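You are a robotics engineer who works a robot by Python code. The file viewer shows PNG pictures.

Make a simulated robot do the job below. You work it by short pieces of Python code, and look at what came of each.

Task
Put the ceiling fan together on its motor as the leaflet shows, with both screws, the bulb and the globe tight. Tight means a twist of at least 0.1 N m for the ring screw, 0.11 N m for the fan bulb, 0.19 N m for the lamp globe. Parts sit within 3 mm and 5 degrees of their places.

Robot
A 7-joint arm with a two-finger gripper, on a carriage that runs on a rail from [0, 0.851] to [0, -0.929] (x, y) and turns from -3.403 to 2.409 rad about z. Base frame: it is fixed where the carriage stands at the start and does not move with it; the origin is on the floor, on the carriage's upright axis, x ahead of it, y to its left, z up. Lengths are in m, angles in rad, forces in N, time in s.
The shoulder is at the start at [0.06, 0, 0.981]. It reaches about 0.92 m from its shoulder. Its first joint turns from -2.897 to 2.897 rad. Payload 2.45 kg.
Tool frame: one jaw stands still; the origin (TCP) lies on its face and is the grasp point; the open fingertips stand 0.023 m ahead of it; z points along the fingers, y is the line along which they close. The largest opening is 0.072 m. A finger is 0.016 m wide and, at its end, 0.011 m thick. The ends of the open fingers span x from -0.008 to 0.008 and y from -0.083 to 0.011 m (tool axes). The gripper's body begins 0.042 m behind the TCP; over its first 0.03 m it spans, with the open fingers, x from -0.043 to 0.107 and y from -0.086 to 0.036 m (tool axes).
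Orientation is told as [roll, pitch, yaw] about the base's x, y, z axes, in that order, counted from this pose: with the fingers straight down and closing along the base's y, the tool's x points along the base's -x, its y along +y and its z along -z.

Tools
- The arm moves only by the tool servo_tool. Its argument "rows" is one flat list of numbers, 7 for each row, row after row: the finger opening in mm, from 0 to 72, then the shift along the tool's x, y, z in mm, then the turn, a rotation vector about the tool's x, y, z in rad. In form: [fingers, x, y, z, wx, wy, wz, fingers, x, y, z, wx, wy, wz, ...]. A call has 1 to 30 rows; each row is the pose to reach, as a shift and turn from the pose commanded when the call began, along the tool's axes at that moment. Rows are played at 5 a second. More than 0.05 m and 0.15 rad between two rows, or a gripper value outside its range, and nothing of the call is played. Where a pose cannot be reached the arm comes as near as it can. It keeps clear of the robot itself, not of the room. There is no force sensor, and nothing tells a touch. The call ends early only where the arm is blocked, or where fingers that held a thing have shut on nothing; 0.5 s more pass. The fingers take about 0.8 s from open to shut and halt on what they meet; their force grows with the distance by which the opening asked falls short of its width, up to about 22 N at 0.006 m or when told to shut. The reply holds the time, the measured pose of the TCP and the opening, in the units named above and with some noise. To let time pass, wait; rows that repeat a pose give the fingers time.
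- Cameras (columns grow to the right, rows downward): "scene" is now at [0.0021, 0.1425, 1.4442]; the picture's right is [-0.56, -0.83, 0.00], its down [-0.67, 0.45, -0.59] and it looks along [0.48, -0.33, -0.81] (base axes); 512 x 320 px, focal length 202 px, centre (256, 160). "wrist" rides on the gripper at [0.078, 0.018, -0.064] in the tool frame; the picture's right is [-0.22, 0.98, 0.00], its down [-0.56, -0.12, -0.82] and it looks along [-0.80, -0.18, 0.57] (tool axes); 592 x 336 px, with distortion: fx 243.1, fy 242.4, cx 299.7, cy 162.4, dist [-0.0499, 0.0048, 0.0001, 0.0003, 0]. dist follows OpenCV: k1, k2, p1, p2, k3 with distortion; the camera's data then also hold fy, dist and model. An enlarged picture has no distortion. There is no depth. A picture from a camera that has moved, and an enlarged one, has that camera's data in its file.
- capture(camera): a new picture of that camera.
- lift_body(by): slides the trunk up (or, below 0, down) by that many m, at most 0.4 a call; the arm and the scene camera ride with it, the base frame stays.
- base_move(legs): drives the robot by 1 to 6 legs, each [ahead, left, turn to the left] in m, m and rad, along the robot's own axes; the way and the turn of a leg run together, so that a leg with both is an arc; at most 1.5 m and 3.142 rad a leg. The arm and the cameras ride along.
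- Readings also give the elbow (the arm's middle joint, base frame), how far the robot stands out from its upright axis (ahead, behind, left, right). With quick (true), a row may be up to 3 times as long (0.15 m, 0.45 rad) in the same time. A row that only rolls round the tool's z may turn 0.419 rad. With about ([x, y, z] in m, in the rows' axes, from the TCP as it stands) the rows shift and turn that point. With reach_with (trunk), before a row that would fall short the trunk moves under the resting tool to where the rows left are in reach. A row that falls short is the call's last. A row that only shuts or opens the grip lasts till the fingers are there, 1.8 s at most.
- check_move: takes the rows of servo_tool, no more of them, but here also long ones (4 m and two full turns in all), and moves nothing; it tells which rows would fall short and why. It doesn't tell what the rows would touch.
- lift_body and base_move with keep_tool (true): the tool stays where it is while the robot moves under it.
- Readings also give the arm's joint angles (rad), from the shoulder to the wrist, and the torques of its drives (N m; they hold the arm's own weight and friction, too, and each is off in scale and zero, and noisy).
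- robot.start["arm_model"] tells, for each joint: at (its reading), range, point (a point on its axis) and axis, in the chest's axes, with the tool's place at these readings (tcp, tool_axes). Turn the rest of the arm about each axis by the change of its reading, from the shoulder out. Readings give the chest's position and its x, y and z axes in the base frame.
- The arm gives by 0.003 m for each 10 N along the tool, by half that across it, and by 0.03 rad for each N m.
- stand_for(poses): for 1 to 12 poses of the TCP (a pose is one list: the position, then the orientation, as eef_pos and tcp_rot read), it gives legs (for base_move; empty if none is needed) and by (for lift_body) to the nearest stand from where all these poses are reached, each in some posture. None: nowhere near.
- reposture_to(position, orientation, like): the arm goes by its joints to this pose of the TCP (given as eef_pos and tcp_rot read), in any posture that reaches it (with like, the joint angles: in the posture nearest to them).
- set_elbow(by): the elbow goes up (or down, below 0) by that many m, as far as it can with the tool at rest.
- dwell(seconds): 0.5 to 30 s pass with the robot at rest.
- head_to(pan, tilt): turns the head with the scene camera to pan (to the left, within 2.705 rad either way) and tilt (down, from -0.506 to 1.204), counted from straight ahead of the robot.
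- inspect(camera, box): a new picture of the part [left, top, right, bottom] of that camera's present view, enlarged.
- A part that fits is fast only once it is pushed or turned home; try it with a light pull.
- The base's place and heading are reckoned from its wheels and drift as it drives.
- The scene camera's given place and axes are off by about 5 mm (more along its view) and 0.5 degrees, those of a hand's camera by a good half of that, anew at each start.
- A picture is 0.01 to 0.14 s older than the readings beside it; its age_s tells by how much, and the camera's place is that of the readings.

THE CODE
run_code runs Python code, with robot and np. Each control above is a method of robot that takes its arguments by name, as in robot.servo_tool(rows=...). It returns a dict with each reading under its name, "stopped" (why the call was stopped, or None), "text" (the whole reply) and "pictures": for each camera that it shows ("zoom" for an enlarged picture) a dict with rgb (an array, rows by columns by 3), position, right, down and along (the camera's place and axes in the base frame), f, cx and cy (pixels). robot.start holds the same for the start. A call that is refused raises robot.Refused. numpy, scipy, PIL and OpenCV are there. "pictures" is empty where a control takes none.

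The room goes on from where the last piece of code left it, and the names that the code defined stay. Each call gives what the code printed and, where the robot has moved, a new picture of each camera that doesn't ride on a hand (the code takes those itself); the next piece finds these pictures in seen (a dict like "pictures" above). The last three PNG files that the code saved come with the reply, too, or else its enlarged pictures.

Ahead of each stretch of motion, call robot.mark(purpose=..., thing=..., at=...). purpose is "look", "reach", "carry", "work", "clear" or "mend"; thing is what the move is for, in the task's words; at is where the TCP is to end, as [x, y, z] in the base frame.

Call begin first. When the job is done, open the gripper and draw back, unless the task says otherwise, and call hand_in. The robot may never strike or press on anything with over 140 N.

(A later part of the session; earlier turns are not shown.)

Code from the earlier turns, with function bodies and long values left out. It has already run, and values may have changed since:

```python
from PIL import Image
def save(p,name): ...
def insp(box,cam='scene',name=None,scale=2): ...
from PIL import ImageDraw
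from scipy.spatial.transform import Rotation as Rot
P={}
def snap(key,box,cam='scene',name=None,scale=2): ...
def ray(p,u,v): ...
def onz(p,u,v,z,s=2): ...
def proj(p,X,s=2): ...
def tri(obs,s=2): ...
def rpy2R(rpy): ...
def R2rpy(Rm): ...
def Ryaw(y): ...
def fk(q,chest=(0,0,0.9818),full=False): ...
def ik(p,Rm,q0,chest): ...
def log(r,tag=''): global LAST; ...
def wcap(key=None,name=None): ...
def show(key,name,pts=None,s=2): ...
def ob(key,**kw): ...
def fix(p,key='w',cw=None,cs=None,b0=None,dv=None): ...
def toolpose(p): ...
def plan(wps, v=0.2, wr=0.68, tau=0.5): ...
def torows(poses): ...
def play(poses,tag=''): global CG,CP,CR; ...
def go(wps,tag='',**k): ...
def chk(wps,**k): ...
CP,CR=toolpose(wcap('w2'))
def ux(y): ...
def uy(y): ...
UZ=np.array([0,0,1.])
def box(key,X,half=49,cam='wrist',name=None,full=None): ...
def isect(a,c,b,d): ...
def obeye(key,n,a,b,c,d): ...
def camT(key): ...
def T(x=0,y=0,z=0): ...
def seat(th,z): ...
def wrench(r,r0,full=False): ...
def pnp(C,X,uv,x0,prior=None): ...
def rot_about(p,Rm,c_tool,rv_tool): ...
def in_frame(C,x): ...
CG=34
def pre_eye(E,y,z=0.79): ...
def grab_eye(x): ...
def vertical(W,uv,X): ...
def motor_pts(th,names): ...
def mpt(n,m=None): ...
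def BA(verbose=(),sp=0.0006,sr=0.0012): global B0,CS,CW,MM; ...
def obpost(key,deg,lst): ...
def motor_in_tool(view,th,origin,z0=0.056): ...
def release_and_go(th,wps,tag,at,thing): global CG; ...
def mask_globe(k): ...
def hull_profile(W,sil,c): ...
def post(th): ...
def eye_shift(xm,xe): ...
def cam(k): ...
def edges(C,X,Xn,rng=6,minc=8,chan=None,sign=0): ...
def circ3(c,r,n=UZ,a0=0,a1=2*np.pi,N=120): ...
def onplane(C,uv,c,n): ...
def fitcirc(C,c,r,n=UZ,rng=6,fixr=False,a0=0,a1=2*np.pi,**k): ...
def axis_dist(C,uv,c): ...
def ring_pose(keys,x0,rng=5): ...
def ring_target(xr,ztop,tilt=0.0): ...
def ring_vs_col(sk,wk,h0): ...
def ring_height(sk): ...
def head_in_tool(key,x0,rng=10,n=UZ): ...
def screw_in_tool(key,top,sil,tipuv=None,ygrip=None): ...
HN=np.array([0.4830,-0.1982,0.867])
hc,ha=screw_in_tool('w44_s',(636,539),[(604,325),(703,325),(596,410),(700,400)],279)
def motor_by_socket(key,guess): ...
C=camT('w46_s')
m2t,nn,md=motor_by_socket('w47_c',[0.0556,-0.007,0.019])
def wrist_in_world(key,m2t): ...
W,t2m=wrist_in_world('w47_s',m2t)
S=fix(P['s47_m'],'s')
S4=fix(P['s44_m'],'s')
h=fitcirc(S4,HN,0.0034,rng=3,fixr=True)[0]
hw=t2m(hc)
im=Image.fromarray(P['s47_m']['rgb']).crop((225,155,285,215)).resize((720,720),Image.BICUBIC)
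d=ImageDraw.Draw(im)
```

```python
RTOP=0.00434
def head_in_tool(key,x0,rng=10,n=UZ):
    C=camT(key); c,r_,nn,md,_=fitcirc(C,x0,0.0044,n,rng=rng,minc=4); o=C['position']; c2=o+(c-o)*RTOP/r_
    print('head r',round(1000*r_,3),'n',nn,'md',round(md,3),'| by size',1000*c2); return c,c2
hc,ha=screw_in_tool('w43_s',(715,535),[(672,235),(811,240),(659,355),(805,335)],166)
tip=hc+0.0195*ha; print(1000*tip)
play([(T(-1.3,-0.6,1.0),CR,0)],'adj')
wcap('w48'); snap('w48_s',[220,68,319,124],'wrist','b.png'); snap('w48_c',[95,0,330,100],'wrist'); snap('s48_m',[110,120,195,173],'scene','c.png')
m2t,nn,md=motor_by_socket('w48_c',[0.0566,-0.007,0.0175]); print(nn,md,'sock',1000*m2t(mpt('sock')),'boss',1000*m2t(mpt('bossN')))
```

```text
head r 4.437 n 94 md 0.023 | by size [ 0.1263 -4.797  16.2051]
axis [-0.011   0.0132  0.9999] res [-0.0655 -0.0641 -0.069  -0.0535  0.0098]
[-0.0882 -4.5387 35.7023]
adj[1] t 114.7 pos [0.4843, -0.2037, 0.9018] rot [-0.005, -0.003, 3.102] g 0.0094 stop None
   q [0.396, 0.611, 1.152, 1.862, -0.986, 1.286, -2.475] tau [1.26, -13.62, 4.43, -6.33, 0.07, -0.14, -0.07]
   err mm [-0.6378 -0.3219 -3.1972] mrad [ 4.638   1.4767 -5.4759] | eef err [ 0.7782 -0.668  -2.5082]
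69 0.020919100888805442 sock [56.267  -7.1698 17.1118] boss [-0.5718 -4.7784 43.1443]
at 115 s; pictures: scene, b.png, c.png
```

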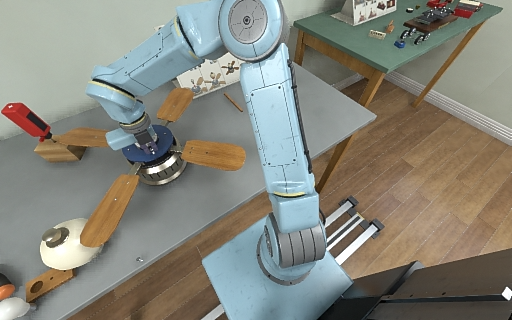

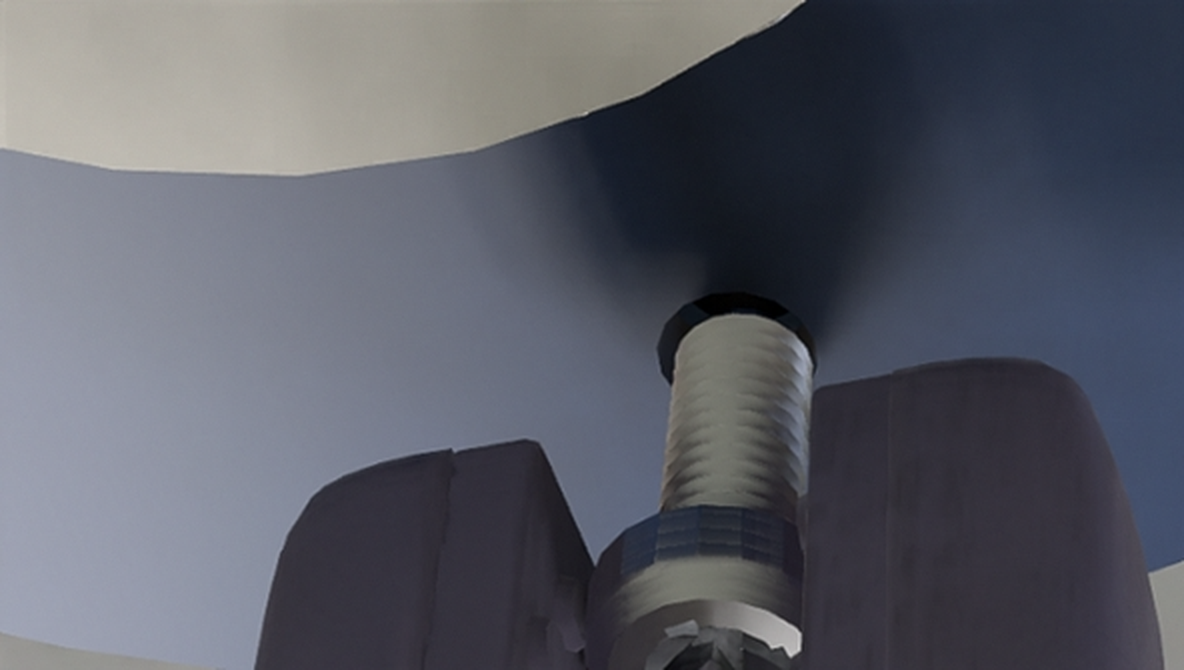

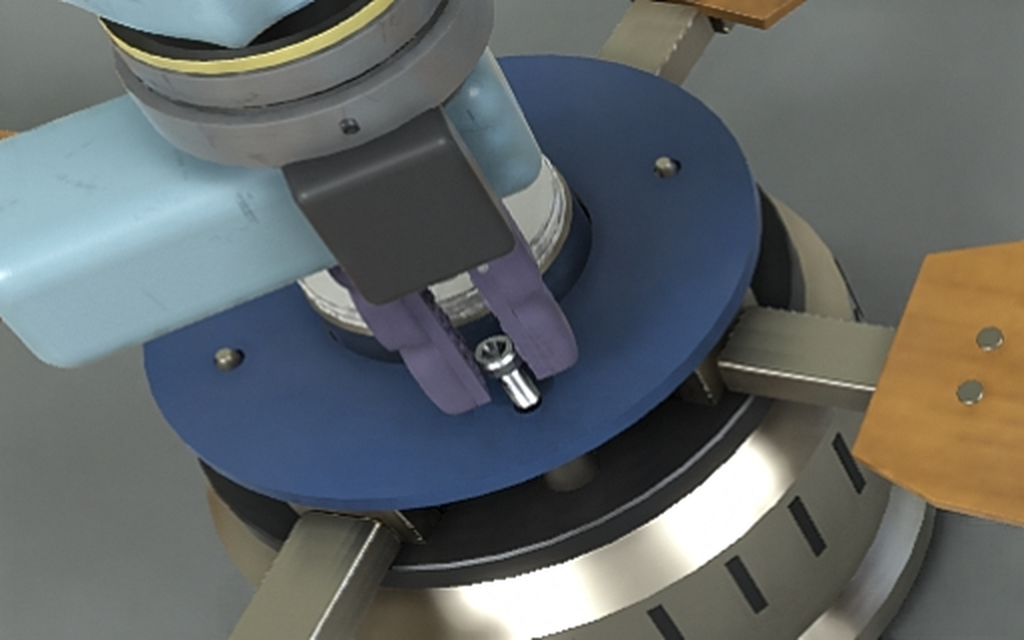

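```python
r0=LAST
go([(T(-0.3,-0.1,8.5),None,0)],'insc1',v=0.012,tau=0.2); print(wrench(LAST,r0))
wcap('w49'); snap('w49_s',[220,80,319,136],'wrist','b.png'); snap('w49_c',[60,0,330,120],'wrist'); snap('s49_m',[110,120,195,173],'scene','c.png')
m2t,nn,md=motor_by_socket('w49_c',[0.0566,-0.007,0.009]); print(nn,md,'sock',1000*m2t(mpt('sock')),'boss',1000*m2t(mpt('bossN')))
```

```text
insc1[5] t 116.1 pos [0.4847, -0.2042, 0.8945] rot [-0.005, -0.005, 3.102] g 0.0094 stop None
   q [0.387, 0.621, 1.141, 1.873, -0.993, 1.267, -2.457] tau [1.3, -14.53, 4.53, -6.59, 0.03, -0.2, -0.07]
   err mm [ 1.1015  1.1234 -1.0757] mrad [ 3.7586  1.992  -4.3474] | eef err [ 1.4745 -1.2784 -1.3082]
[ 0.2775 -0.0202  1.1559]
78 0.028421279917097142 sock [56.1201 -6.6524  9.0242] boss [-0.7087 -4.3485 35.0863]
at 116 s; pictures: scene, b.png, c.png
```

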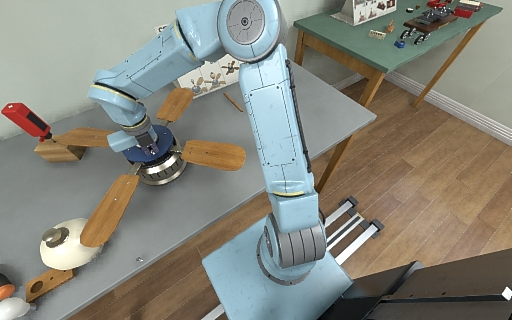

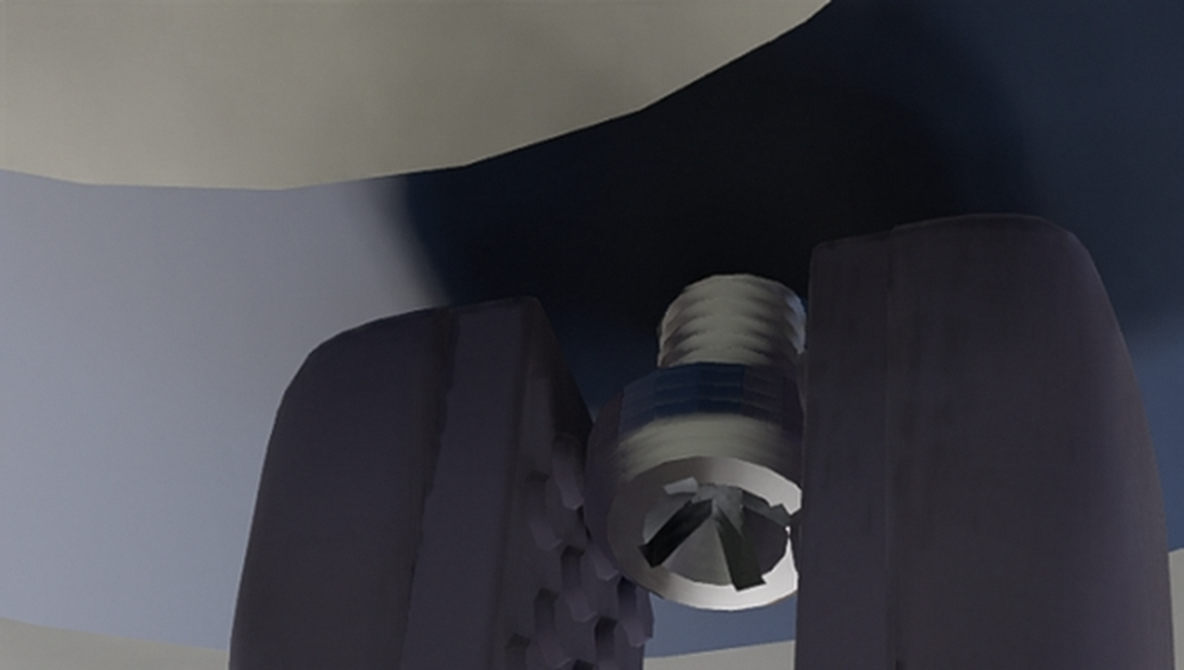

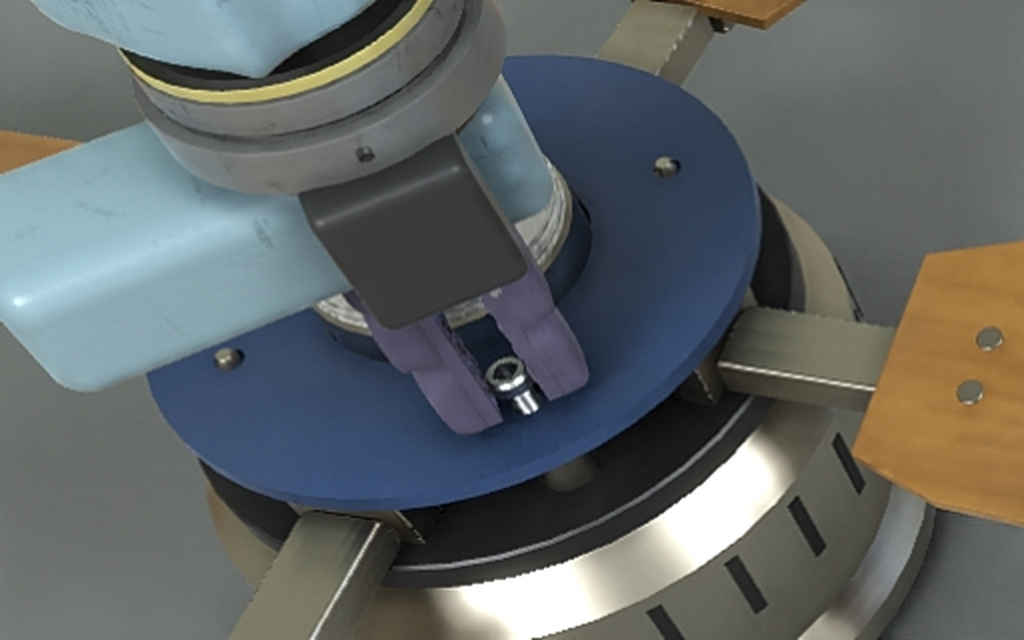

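```python
go([(T(-0.3,0,3.2),None,0)],'insc1b',v=0.010,tau=0.2); print(wrench(LAST,r0))
wcap('w50'); snap('w50_s',[220,80,319,136],'wrist','b.png'); snap('w50_c',[60,0,330,120],'wrist'); snap('s50_m',[110,120,195,173],'scene','c.png')
m2t,nn,md=motor_by_socket('w50_c',[0.0566,-0.007,0.007]); print(nn,md,'sock',1000*m2t(mpt('sock')),'boss',1000*m2t(mpt('bossN')))
```

```text
insc1b[3] t 116.9 pos [0.4839, -0.2043, 0.8925] rot [-0.005, -0.003, 3.102] g 0.0094 stop None
   q [0.387, 0.623, 1.14, 1.881, -0.993, 1.255, -2.449] tau [1.41, -14.56, 4.64, -6.02, 0.13, -0.13, -0.09]
   err mm [-0.0227 -1.0003 -3.0183] mrad [ 4.7597  2.4607 -4.6338] | eef err [ 0.9743 -1.3889 -0.1082]
[-0.4387  0.0061  0.5306]
78 0.02286122289213259 sock [57.086  -7.1393  6.2772] boss [ 0.271  -4.7935 32.3657]
at 117 s; pictures: scene, b.png, c.png
```

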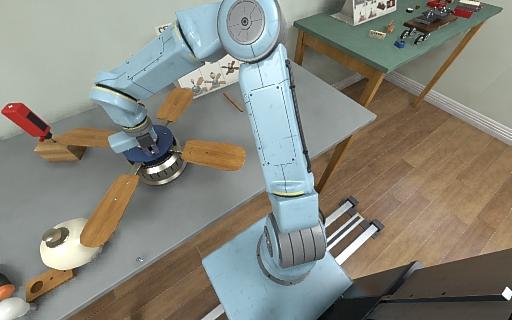

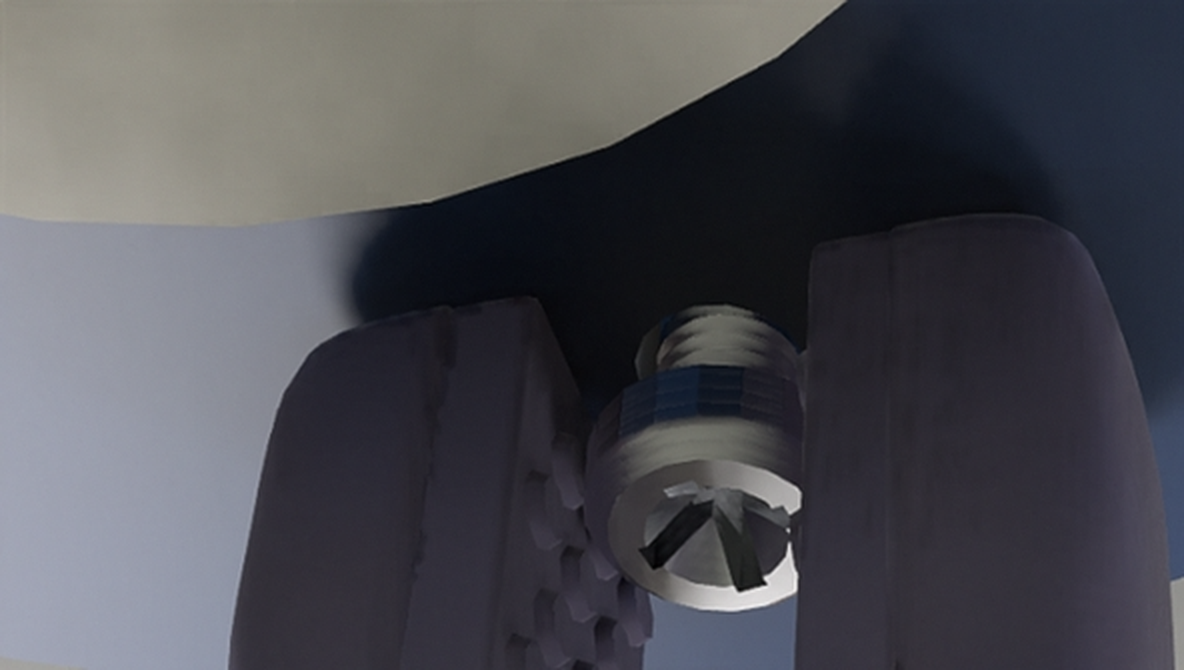

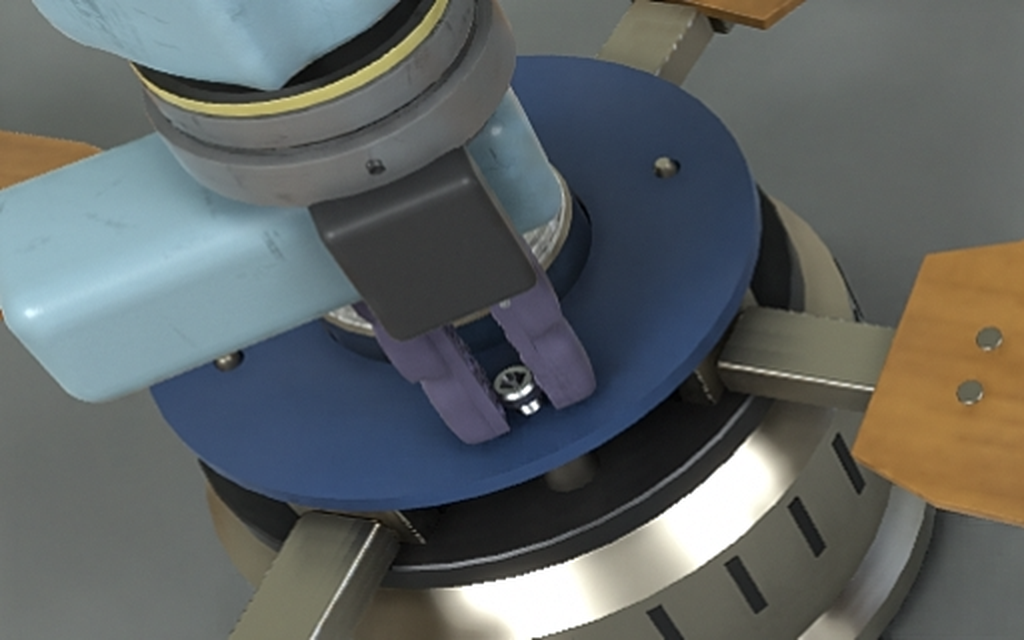

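```python
def look(n,guess,boss='bossN',a='b.png',b='c.png',sb=[110,120,195,173]):
    wcap(f'w{n}'); snap(f'w{n}_s',[220,80,319,136],'wrist',a); snap(f'w{n}_c',[60,0,330,120],'wrist'); snap(f's{n}_m',sb,'scene',b)
    if guess is not None:
        m2t,nn,md=motor_by_socket(f'w{n}_c',guess); print(nn,round(md,3),'sock',1000*m2t(mpt('sock')),'boss',1000*m2t(mpt(boss))); return m2t
go([(T(0.2,0,2.4),None,0)],'insc1c',v=0.010,tau=0.2); print(wrench(LAST,r0))
m2t=look(51,[0.0566,-0.007,0.0045])
```

```text
insc1c[3] t 117.5 pos [0.4836, -0.2044, 0.8906] rot [-0.005, -0.003, 3.102] g 0.0094 stop None
   q [0.386, 0.625, 1.138, 1.881, -0.995, 1.255, -2.447] tau [1.26, -13.68, 4.29, -6.23, 0.04, -0.2, -0.09]
   err mm [-0.072  -0.4104 -0.5293] mrad [ 2.6606  2.8824 -3.5803] | eef err [ 0.4744 -1.4819  0.3918]
[ 0.2691  0.1099 -0.5853]
79 0.025 sock [56.8468 -6.6649  5.3931] boss [ 0.0384 -4.434  31.5061]
at 118 s; pictures: scene, b.png, c.png
```

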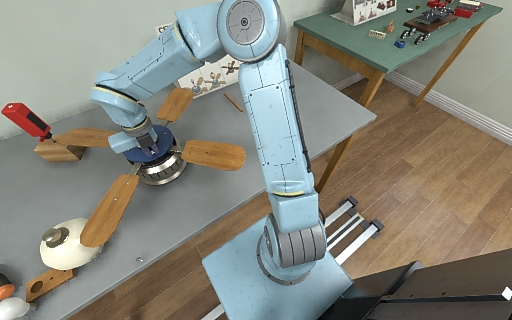

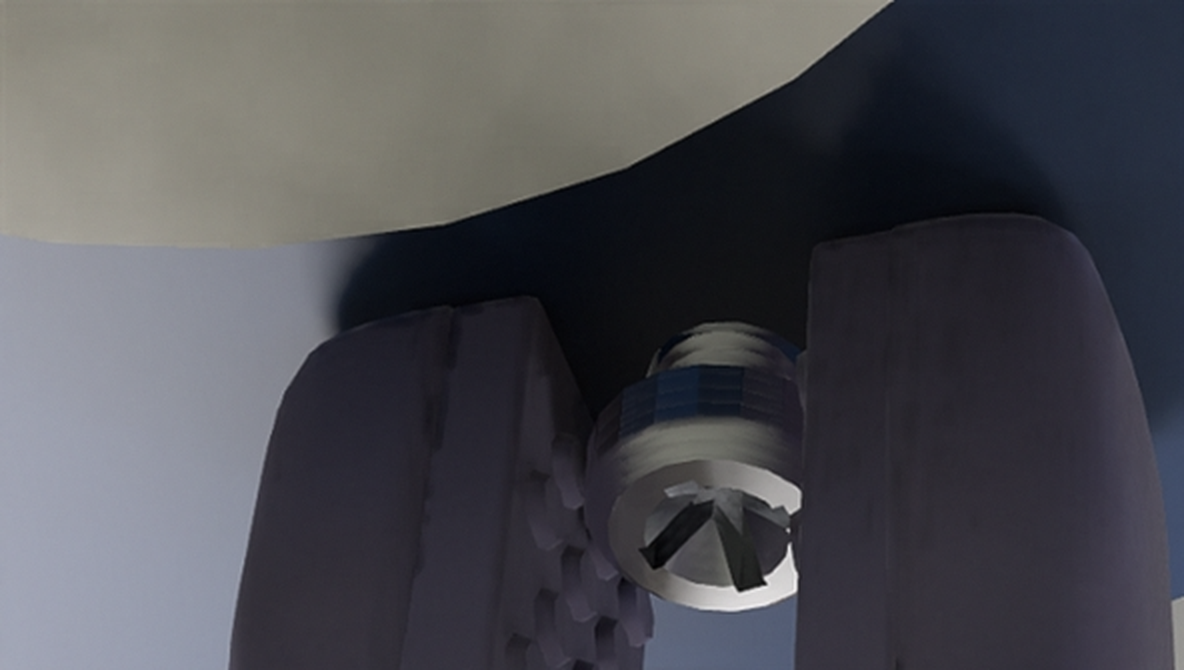

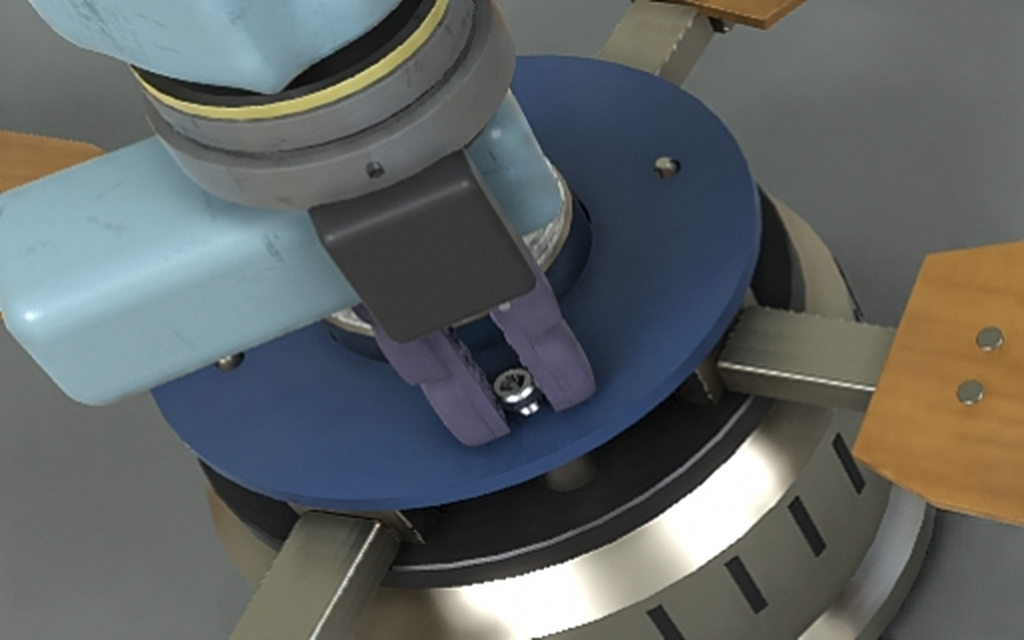

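```python
def roll_rows(seq,about,tag):
    # seq: (grip,dx,dy,dz mm,angle) of the point 'about', in the present tool axes
    global CP,CR,CG
    about=np.array(about,float); rows=[]
    for g,x,y,z,a in seq: rows+=[float(g),round(float(x),3),round(float(y),3),round(float(z),3),0,0,round(float(a),5)]
    r=log(robot.servo_tool(rows=rows,about=about.tolist()),f'{tag}[{len(seq)}]')
    g,x,y,z,a=seq[-1]; c=CP+CR@(about+np.array([x,y,z])/1000); CR=CR@Rot.from_rotvec([0,0,a]).as_matrix(); CP=c-CR@about; CG=g
    tp,tR=toolpose(wcap()); print('   err mm',(tp-CP)*1000,'mrad',1000*Rot.from_matrix(tR@CR.T).as_rotvec(),'| eef err',(np.array(r['eef_pos'])-CP)*1000)
    if r['stopped']: print(r['text'])
    return r
def ramp(angle,step=0.39):
    n=max(2,int(np.ceil(abs(angle)/step))+1); w=np.ones(n); w[0]=w[-1]=0.5; return np.cumsum(w)/w.sum()
def twist(angle,dz,about,tag='twist',step=0.39,g=0):
    return roll_rows([(g,0,0,dz*s,angle*s) for s in ramp(angle,step)],about,tag)
AB=[0.0001,-0.00475,0]
robot.mark(purpose='work',thing='ring screw',at=(CP-0.001*UZ).tolist())
twist(5.2,1.2,AB,step=0.33); print(wrench(LAST,r0))
look(52,None); wcap('w52','a.png')
```

```text
twist[17] t 121.3 pos [0.486, -0.2014, 0.8895] rot [-0.002, 0.0, -2.094] g 0.0094 stop None
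   q [-0.38, 0.382, 0.033, 1.864, -0.297, 1.051, 2.222] tau [0.96, -14.07, 0.05, -7.42, 0.42, -0.11, 0.0]
   err mm [-0.9032  0.3184 -0.633 ] mrad [-0.7072  4.2778 -0.9324] | eef err [-1.4575 -0.7683  0.4918]
[ 0.5468 -2.0909  2.8683]
at 121 s; pictures: scene, b.png, c.png, a.png
```

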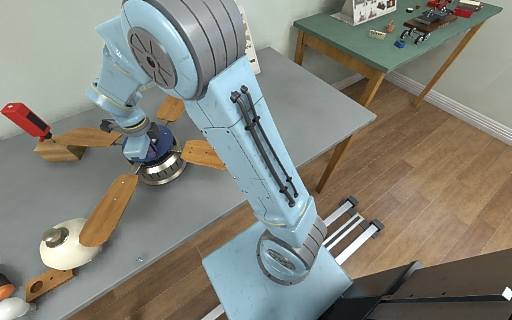

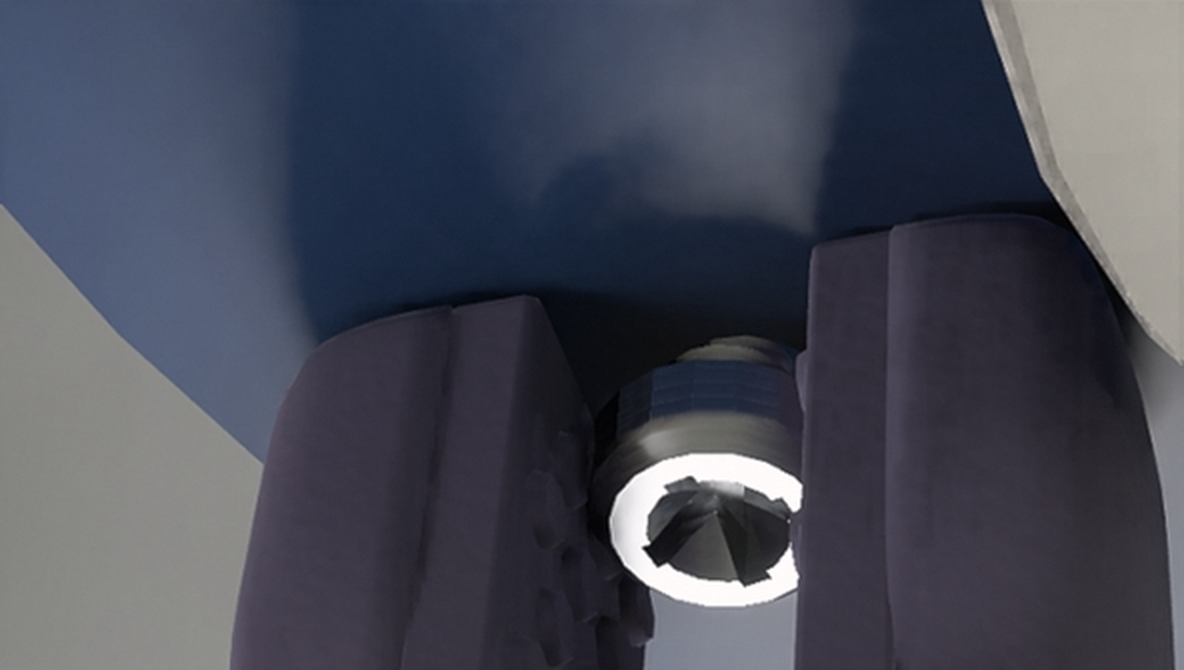

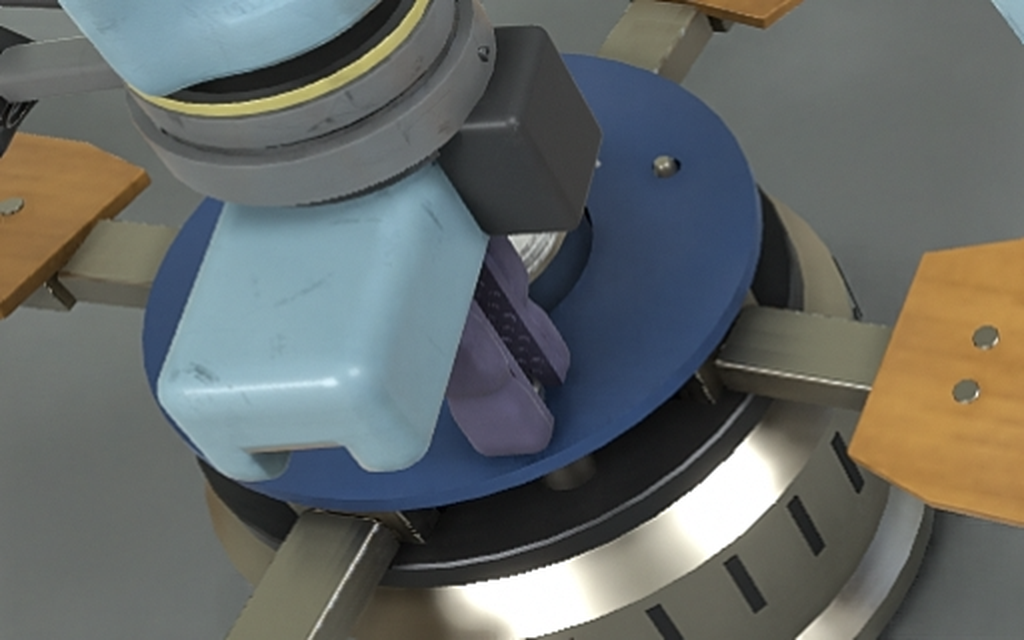

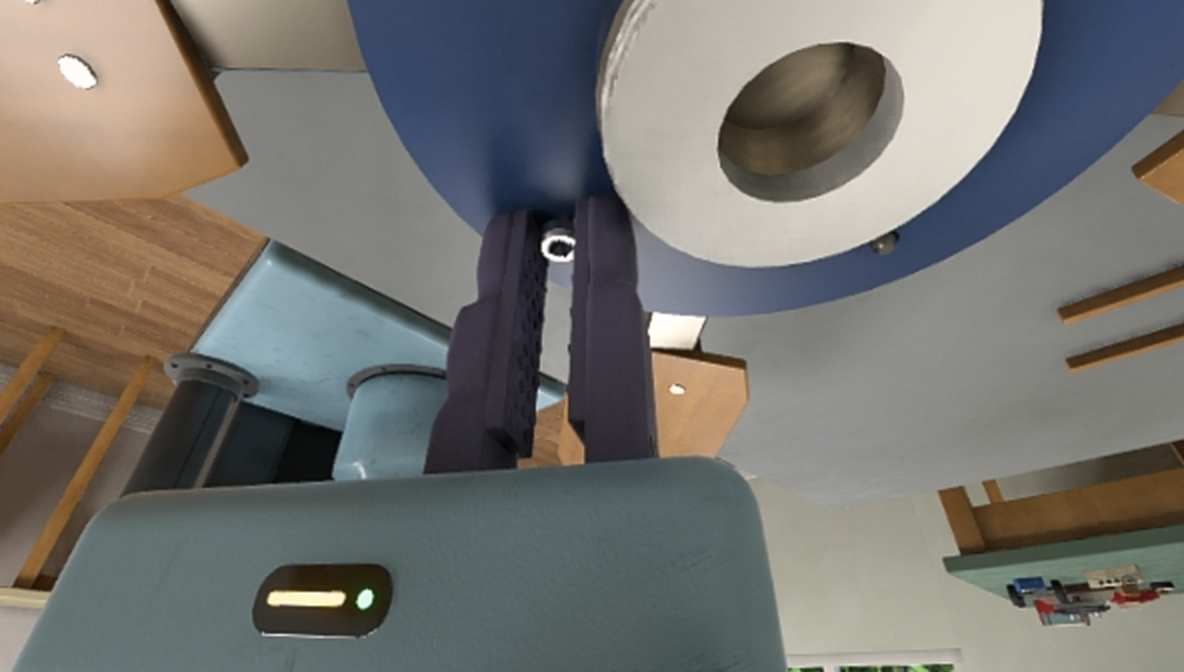

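```python
def sock_view(n,boss='bossN'):
    wcap(f'w{n}'); tp,tR=toolpose(P[f'w{n}']); g=tR.T@(mpt('sock')-(tp+np.array(LAST['eef_pos']))/2)
    box(f'w{n}_c',mpt('sock'),100)
    m2t,nn,md=motor_by_socket(f'w{n}_c',g); print(nn,round(md,3),'sock',1000*m2t(mpt('sock')),'boss',1000*m2t(mpt(boss))); return m2t
m2t=sock_view(52); head_in_tool('w52_s',hc,rng=6); r1=LAST
go([(CP+0.003*UZ,None,0)],'pull',v=0.012,tau=0.2); print(wrench(LAST,r1))
look(53,None); m2t=sock_view(53); head_in_tool('w53_s',hc,rng=6)
```

```text
120 0.028 sock [28.8442 44.609   3.9647] boss [ 0.4821 -4.6211 30.1573]
head r 4.333 n 94 md 0.017 | by size [ 0.1956 -4.6613 16.3328]
pull[3] t 122.0 pos [0.486, -0.2014, 0.8895] rot [-0.002, -0.002, -2.092] g 0.0094 stop None
   q [-0.38, 0.382, 0.035, 1.864, -0.298, 1.052, 2.22] tau [0.5, -17.48, 0.21, -9.98, 0.28, -0.3, -0.09]
   err mm [-0.8405  0.3524 -3.5338] mrad [-1.8744  4.8331  0.731 ] | eef err [-1.4575 -0.7683 -2.5082]
[1.1368 0.3126 7.548 ]
120 0.03 sock [28.823  44.6049  3.9364] boss [ 0.5766 -4.6749 30.1605]
head r 4.334 n 94 md 0.018 | by size [ 0.213  -4.6562 16.3154]
at 122 s; pictures: scene, b.png, c.png
```

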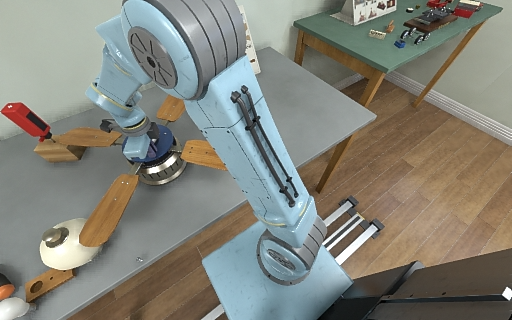

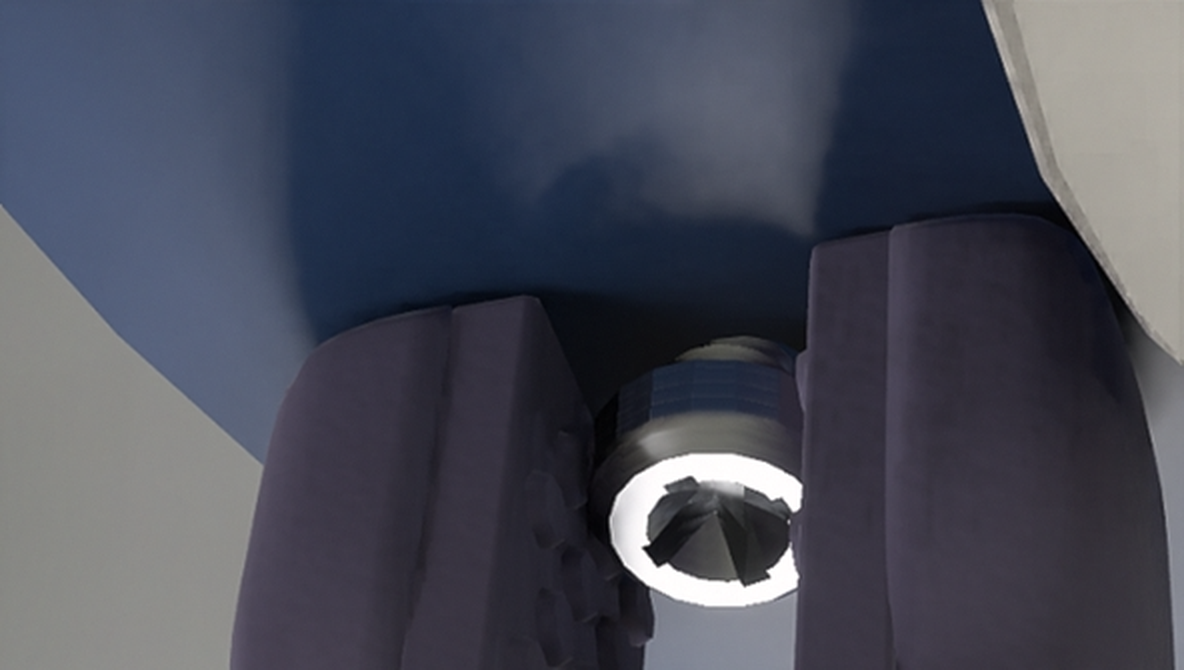

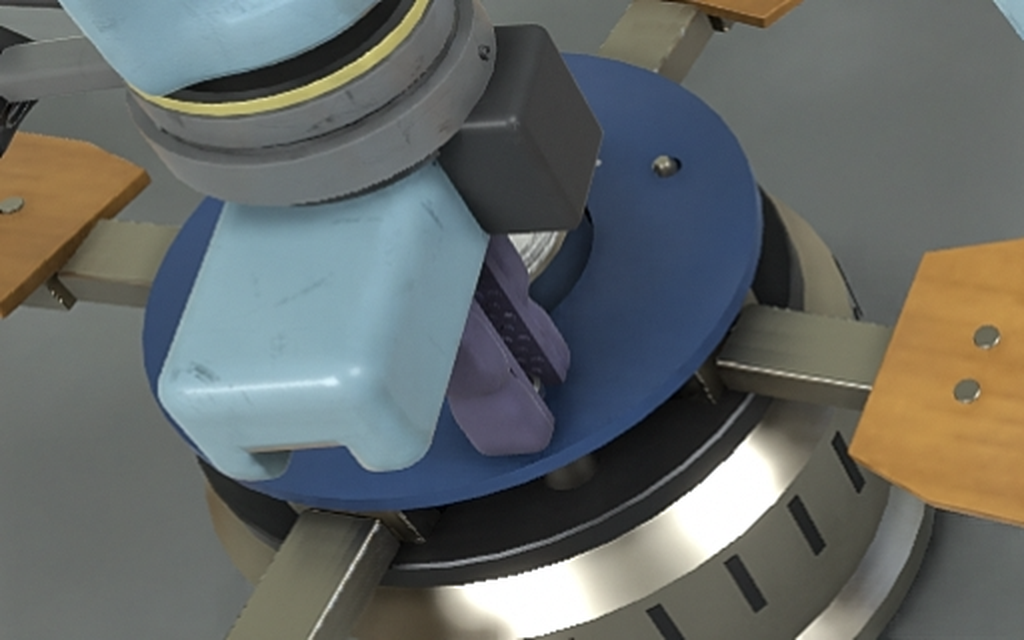

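```python
def rewind(angle,dz,half=4.75,gopen=15.5,lift=7,yend=6.2,tag='rewind'):
    c=gopen/2; s0=c-half; S=ramp(angle,0.40); n=len(S)
    seq=[(gopen,0,0,0,0),(gopen,0,s0*0.7,-lift*0.45,0)]
    for i,s in enumerate(S): seq.append((gopen,0,s0,-lift if i<n-1 else -lift*0.8+0.2*dz,angle*s))
    ey=np.array([-np.sin(angle),np.cos(angle)])
    for f_,k in ((0.65,0.2),(1,1)):
        d=np.array([0,s0])-k*(c-yend)*ey; seq.append((gopen,d[0],d[1],-lift*(1-f_)+f_*dz,angle))
    return roll_rows(seq,[AB[0],-c/1000,0],tag)
robot.mark(purpose='work',thing='ring screw',at=(CP-0.003*UZ).tolist())
twist(0.70,3.0,AB)
rewind(-2*np.pi,-4.3,lift=9)
look(54,None); m2t=sock_view(54); head_in_tool('w54_s',m2t(mpt('bossN'))-[0,0,0.0137],rng=10)
```

```text
Traceback (most recent call last):
  File "code85", line 11, in <module>
    twist(0.70,3.0,AB)
    ~~~~~^^^^^^^^^^^^^
  File "code83", line 15, in twist
    return roll_rows([(g,0,0,dz*s,angle*s) for s in ramp(angle,step)],about,tag)
  File "code83", line 7, in roll_rows
    r=log(robot.servo_tool(rows=rows,about=about.tolist()),f'{tag}[{len(seq)}]')
          ~~~~~~~~~~~~~~~~^^^^^^^^^^^^^^^^^^^^^^^^^^^^^^^^
Refused: row 2 steps farther than a row can; nothing moved
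at 122 s; pictures: scene
```

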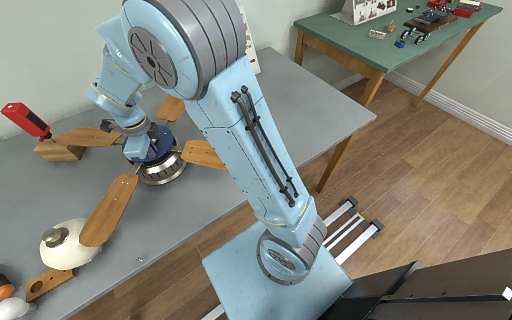

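```python
def rewind(angle,dz,gopen=16,lift=10,yend=6.8,out=5,tag='rewind',half=4.75,step=0.40):
    o=(CP+CR@np.array([0,-half/1000,0])-mpt('sock'))*[1,1,0]; o=out*(CR.T@(o/max(np.linalg.norm(o),1e-6)))[:2]
    sg=np.sign(angle); gy=yend-half; ey=np.array([-np.sin(angle),np.cos(angle)]); e=gy*ey
    seq=[(gopen,0,0,0,0),(gopen,0,1.5,-lift*0.5,0),(gopen,o[0],o[1],-lift,sg*0.14)]
    n=int(np.ceil((abs(angle)-0.28)/step))
    seq+=[(gopen,o[0],o[1],-lift,sg*(0.14+(abs(angle)-0.28)*(i+1)/n)) for i in range(n)]
    seq+=[(gopen,e[0]*1.2+0.2*o[0],e[1]*1.2+0.2*o[1],-lift,angle),(gopen,e[0]*1.2,e[1]*1.2,-lift*0.7+0.3*dz,angle),(gopen,e[0],e[1],dz,angle)]
    return roll_rows(seq,[AB[0],-half/1000,0],tag)
robot.mark(purpose='work',thing='ring screw',at=(CP-0.003*UZ).tolist())
roll_rows([(0,0,0,2.8,0.14),(0,0,0,2.9,0.5),(0,0,0,3.0,0.7)],AB,'twist')
rewind(-2*np.pi,-4.3)
look(54,None); m2t=sock_view(54); head_in_tool('w54_s',m2t(mpt('bossN'))-[0,0,0.0137],rng=10)
```

```text
twist[3] t 123.0 pos [0.4853, -0.2019, 0.8892] rot [0.0, -0.007, -2.79] g 0.0094 stop None
   q [-0.51, 0.379, -0.134, 1.873, -0.218, 1.051, 2.84] tau [0.88, -14.21, -0.99, -7.45, 0.26, -0.36, -0.08]
   err mm [-0.2456 -0.0101  0.2202] mrad [-0.9257  6.5006  2.9947] | eef err [0.3816 0.7735 0.1918]
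rewind[22] t 128.1 pos [0.4858, -0.2043, 0.8924] rot [0.004, -0.001, -2.792] g 0.0158 stop None
   q [0.401, 0.644, 1.173, 1.873, -1.035, 1.29, -2.826] tau [1.11, -13.78, 4.49, -6.11, 0.15, -0.1, -0.05]
   err mm [-0.9065  0.7444 -0.8122] mrad [-2.6083 -0.3871  2.5446] | eef err [ 0.182   0.3004 -0.9082]
60 0.025 sock [53.721  13.5124  7.5974] boss [ 0.284  -6.1432 33.5243]
head r 4.343 n 120 md 0.014 | by size [ 0.2296 -6.0893 19.7612]
at 128 s; pictures: scene, b.png, c.png
```

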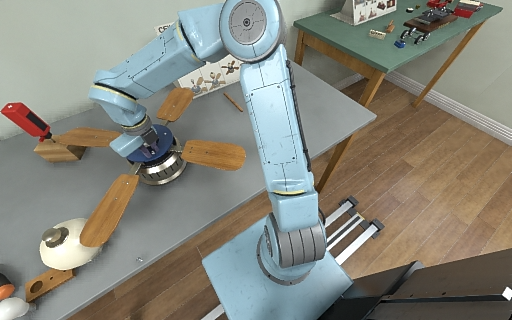

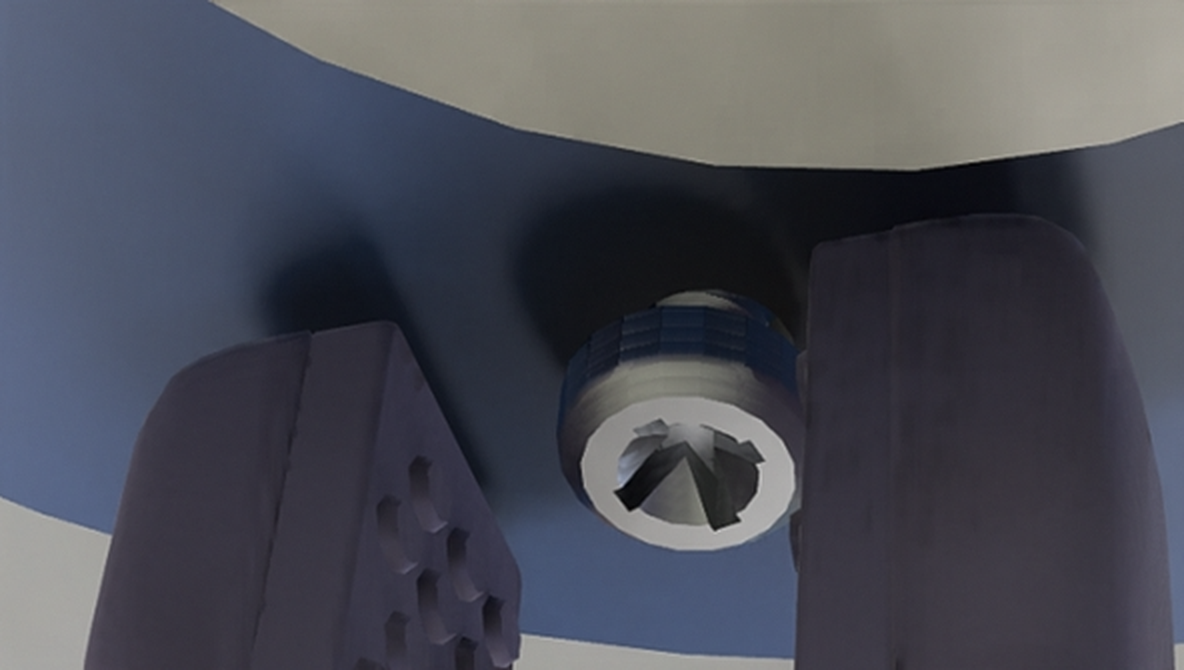

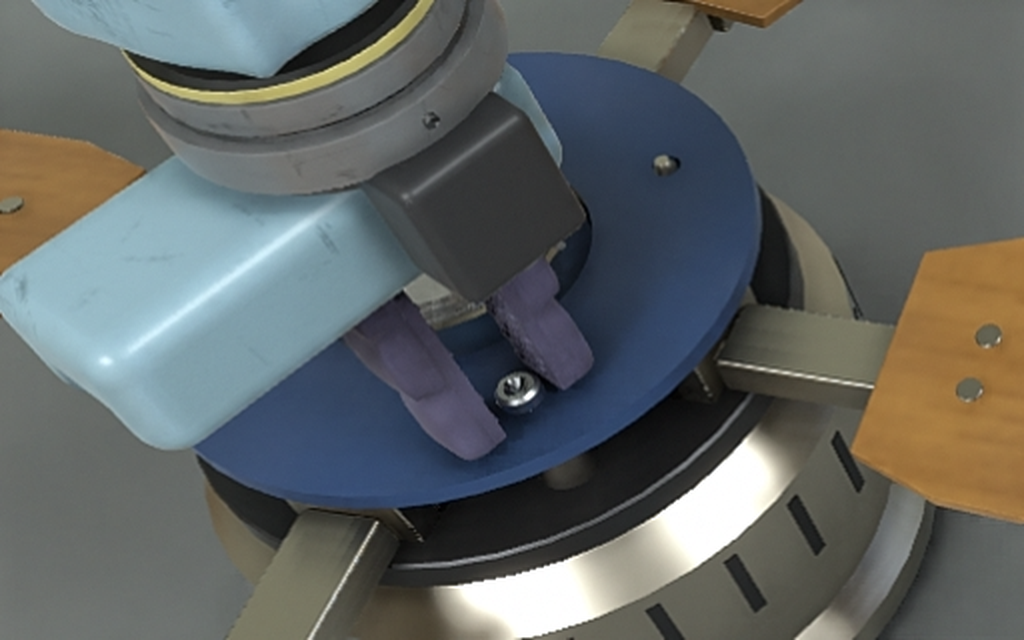

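```python
def close_twist(h,angle,adv,ztop=19.3,tag='twist',step=0.39,half=4.75,gpre=13):
    d=[0.6*(h[0]*1000-0.1),0.5*(h[1]*1000+half)+0.5*(half-6.8),h[2]*1000-ztop]; print('shift',d)
    seq=[(gpre,d[0],d[1]+0.5,d[2],0),(0,d[0],d[1]+0.5,d[2],0)]
    S=ramp(angle-0.12,step)
    seq+=[(0,d[0],d[1],d[2],0.12)]+[(0,d[0],d[1],d[2]+adv*s,0.12+(angle-0.12)*s) for s in S]
    return roll_rows(seq,AB,tag)
def state(n,guess,boss='bossN',pics=True):
    look(n,None,a='b.png' if pics else None,b='c.png' if pics else None); m2t=sock_view(n,boss); b=m2t(mpt(boss)); h=head_in_tool(f'w{n}_s',b-[0,0,guess/1000],rng=10)[1]
    print('head above boss %.2f'%(1000*(b-h)[2])); return h,1000*(b-h)[2]
close_twist(np.array([0.23,-6.09,19.76])/1000,2*np.pi,1.8,ztop=19.0)
h,H=state(55,12.6)
```

```text
shift [np.float64(0.078), np.float64(-1.6949999999999998), np.float64(0.7600000000000016)]
twist[20] t 132.6 pos [0.4849, -0.2026, 0.8913] rot [-0.008, -0.001, -2.798] g 0.0094 stop None
   q [-0.536, 0.377, -0.173, 1.876, -0.19, 1.049, 2.822] tau [1.69, -13.67, -2.09, -5.37, -0.22, -0.18, -0.09]
   err mm [-1.8951  0.2573  0.1471] mrad [ 7.0956  4.5577 -5.0664] | eef err [-0.2128  0.3805  0.5518]
60 0.026 sock [54.2588 14.4698  6.0015] boss [ 0.7096 -4.497  32.2085]
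head r 4.336 n 92 md 0.017 | by size [ 0.3924 -4.7633 19.6923]
head above boss 12.52
at 133 s; pictures: scene, b.png, c.png
```

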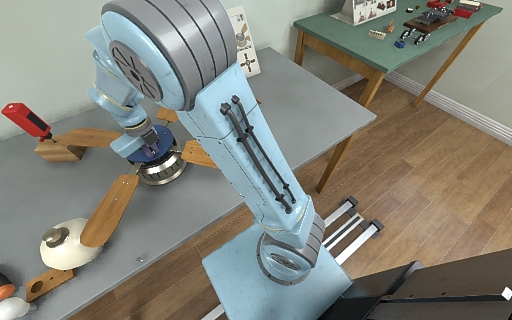

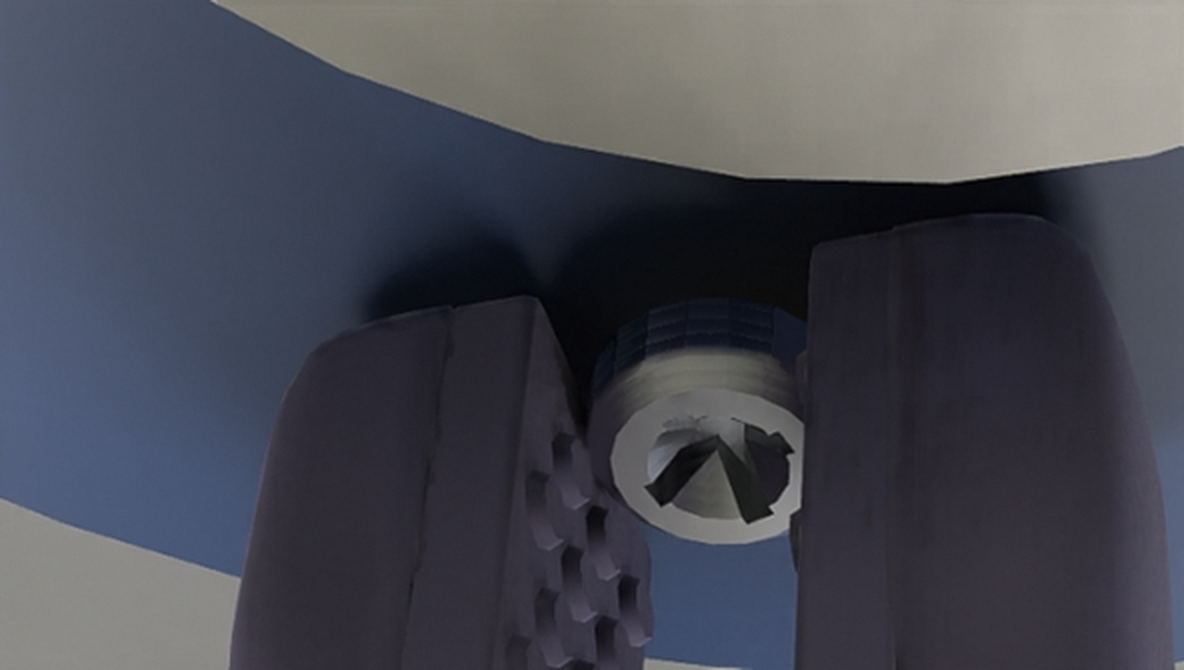

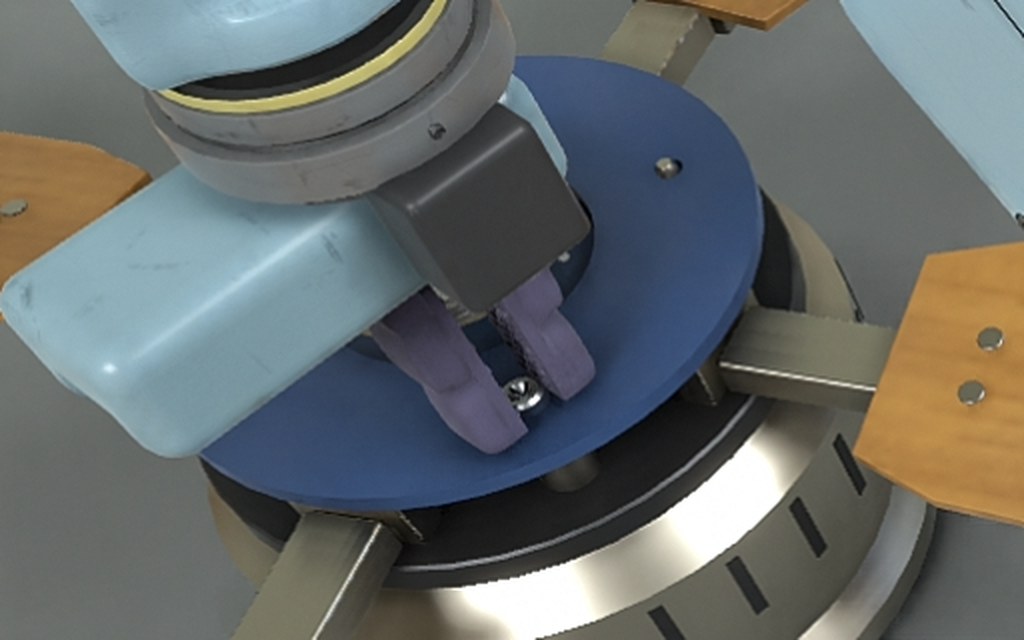

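```python
def axis_cmd(): return CP+CR@np.array(AB)
print('axis cmd',1000*(axis_cmd()-mpt('bossN')))
rewind(-2*np.pi,-0.4,lift=7)
h,H=state(56,12.5,pics=False)
assert abs(h[0])<0.002 and -0.0085<h[1]<-0.005 and 0.0175<h[2]<0.0215
def close_twist(h,angle,adv,axis,ztop=19.3,tag='twist',step=0.39,gpre=13):
    d=1000*CR.T@((axis-axis_cmd())*[1,1,0]); d[2]=h[2]*1000-ztop; print('shift',d)
    seq=[(gpre,d[0],d[1]+0.5,d[2],0),(0,d[0],d[1]+0.5,d[2],0)]
    S=ramp(angle-0.12,step)
    seq+=[(0,d[0],d[1],d[2],0.12)]+[(0,d[0],d[1],d[2]+adv*s,0.12+(angle-0.12)*s) for s in S]
    return roll_rows(seq,AB,tag)
AXN=mpt('bossN')+[0.0005,0.0001,0]
close_twist(h,2*np.pi,1.8,AXN)
h,H=state(57,11.3)
```

```text
axis cmd [ 0.4493 -0.4865 31.602 ]
rewind[22] t 137.6 pos [0.4852, -0.2059, 0.89] rot [-0.003, -0.002, -2.794] g 0.0157 stop None
   q [0.396, 0.635, 1.154, 1.876, -1.016, 1.272, -2.831] tau [1.04, -14.11, 4.2, -6.15, 0.17, -0.11, -0.06]
   err mm [-1.0601 -0.2507 -1.1171] mrad [ 1.3517  4.3178 -3.004 ] | eef err [-0.6124 -0.9926 -1.1482]
61 0.028 sock [54.3791 12.6567  5.3357] boss [ 0.9145 -6.5635 31.5305]
head r 4.352 n 120 md 0.012 | by size [ 0.7333 -6.7186 18.7983]
head above boss 12.73
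shift [ 0.2478 -2.584  -0.5017]
twist[20] t 142.2 pos [0.4845, -0.2038, 0.8893] rot [-0.001, -0.005, -2.798] g 0.0096 stop None
   q [-0.56, 0.384, -0.202, 1.873, -0.187, 1.054, 2.815] tau [2.42, -14.4, -1.85, -7.76, -0.07, -0.42, -0.05]
   err mm [-1.3551 -0.755   0.6443] mrad [-0.7216  6.098  -6.0399] | eef err [-0.6635 -1.406  -0.5499]
61 0.027 sock [53.4295 14.7104  4.3535] boss [-0.0311 -4.3824 30.6496]
head r 4.351 n 93 md 0.017 | by size [-0.4175 -4.7668 19.1327]
head above boss 11.52
at 142 s; pictures: scene, b.png, c.png
```

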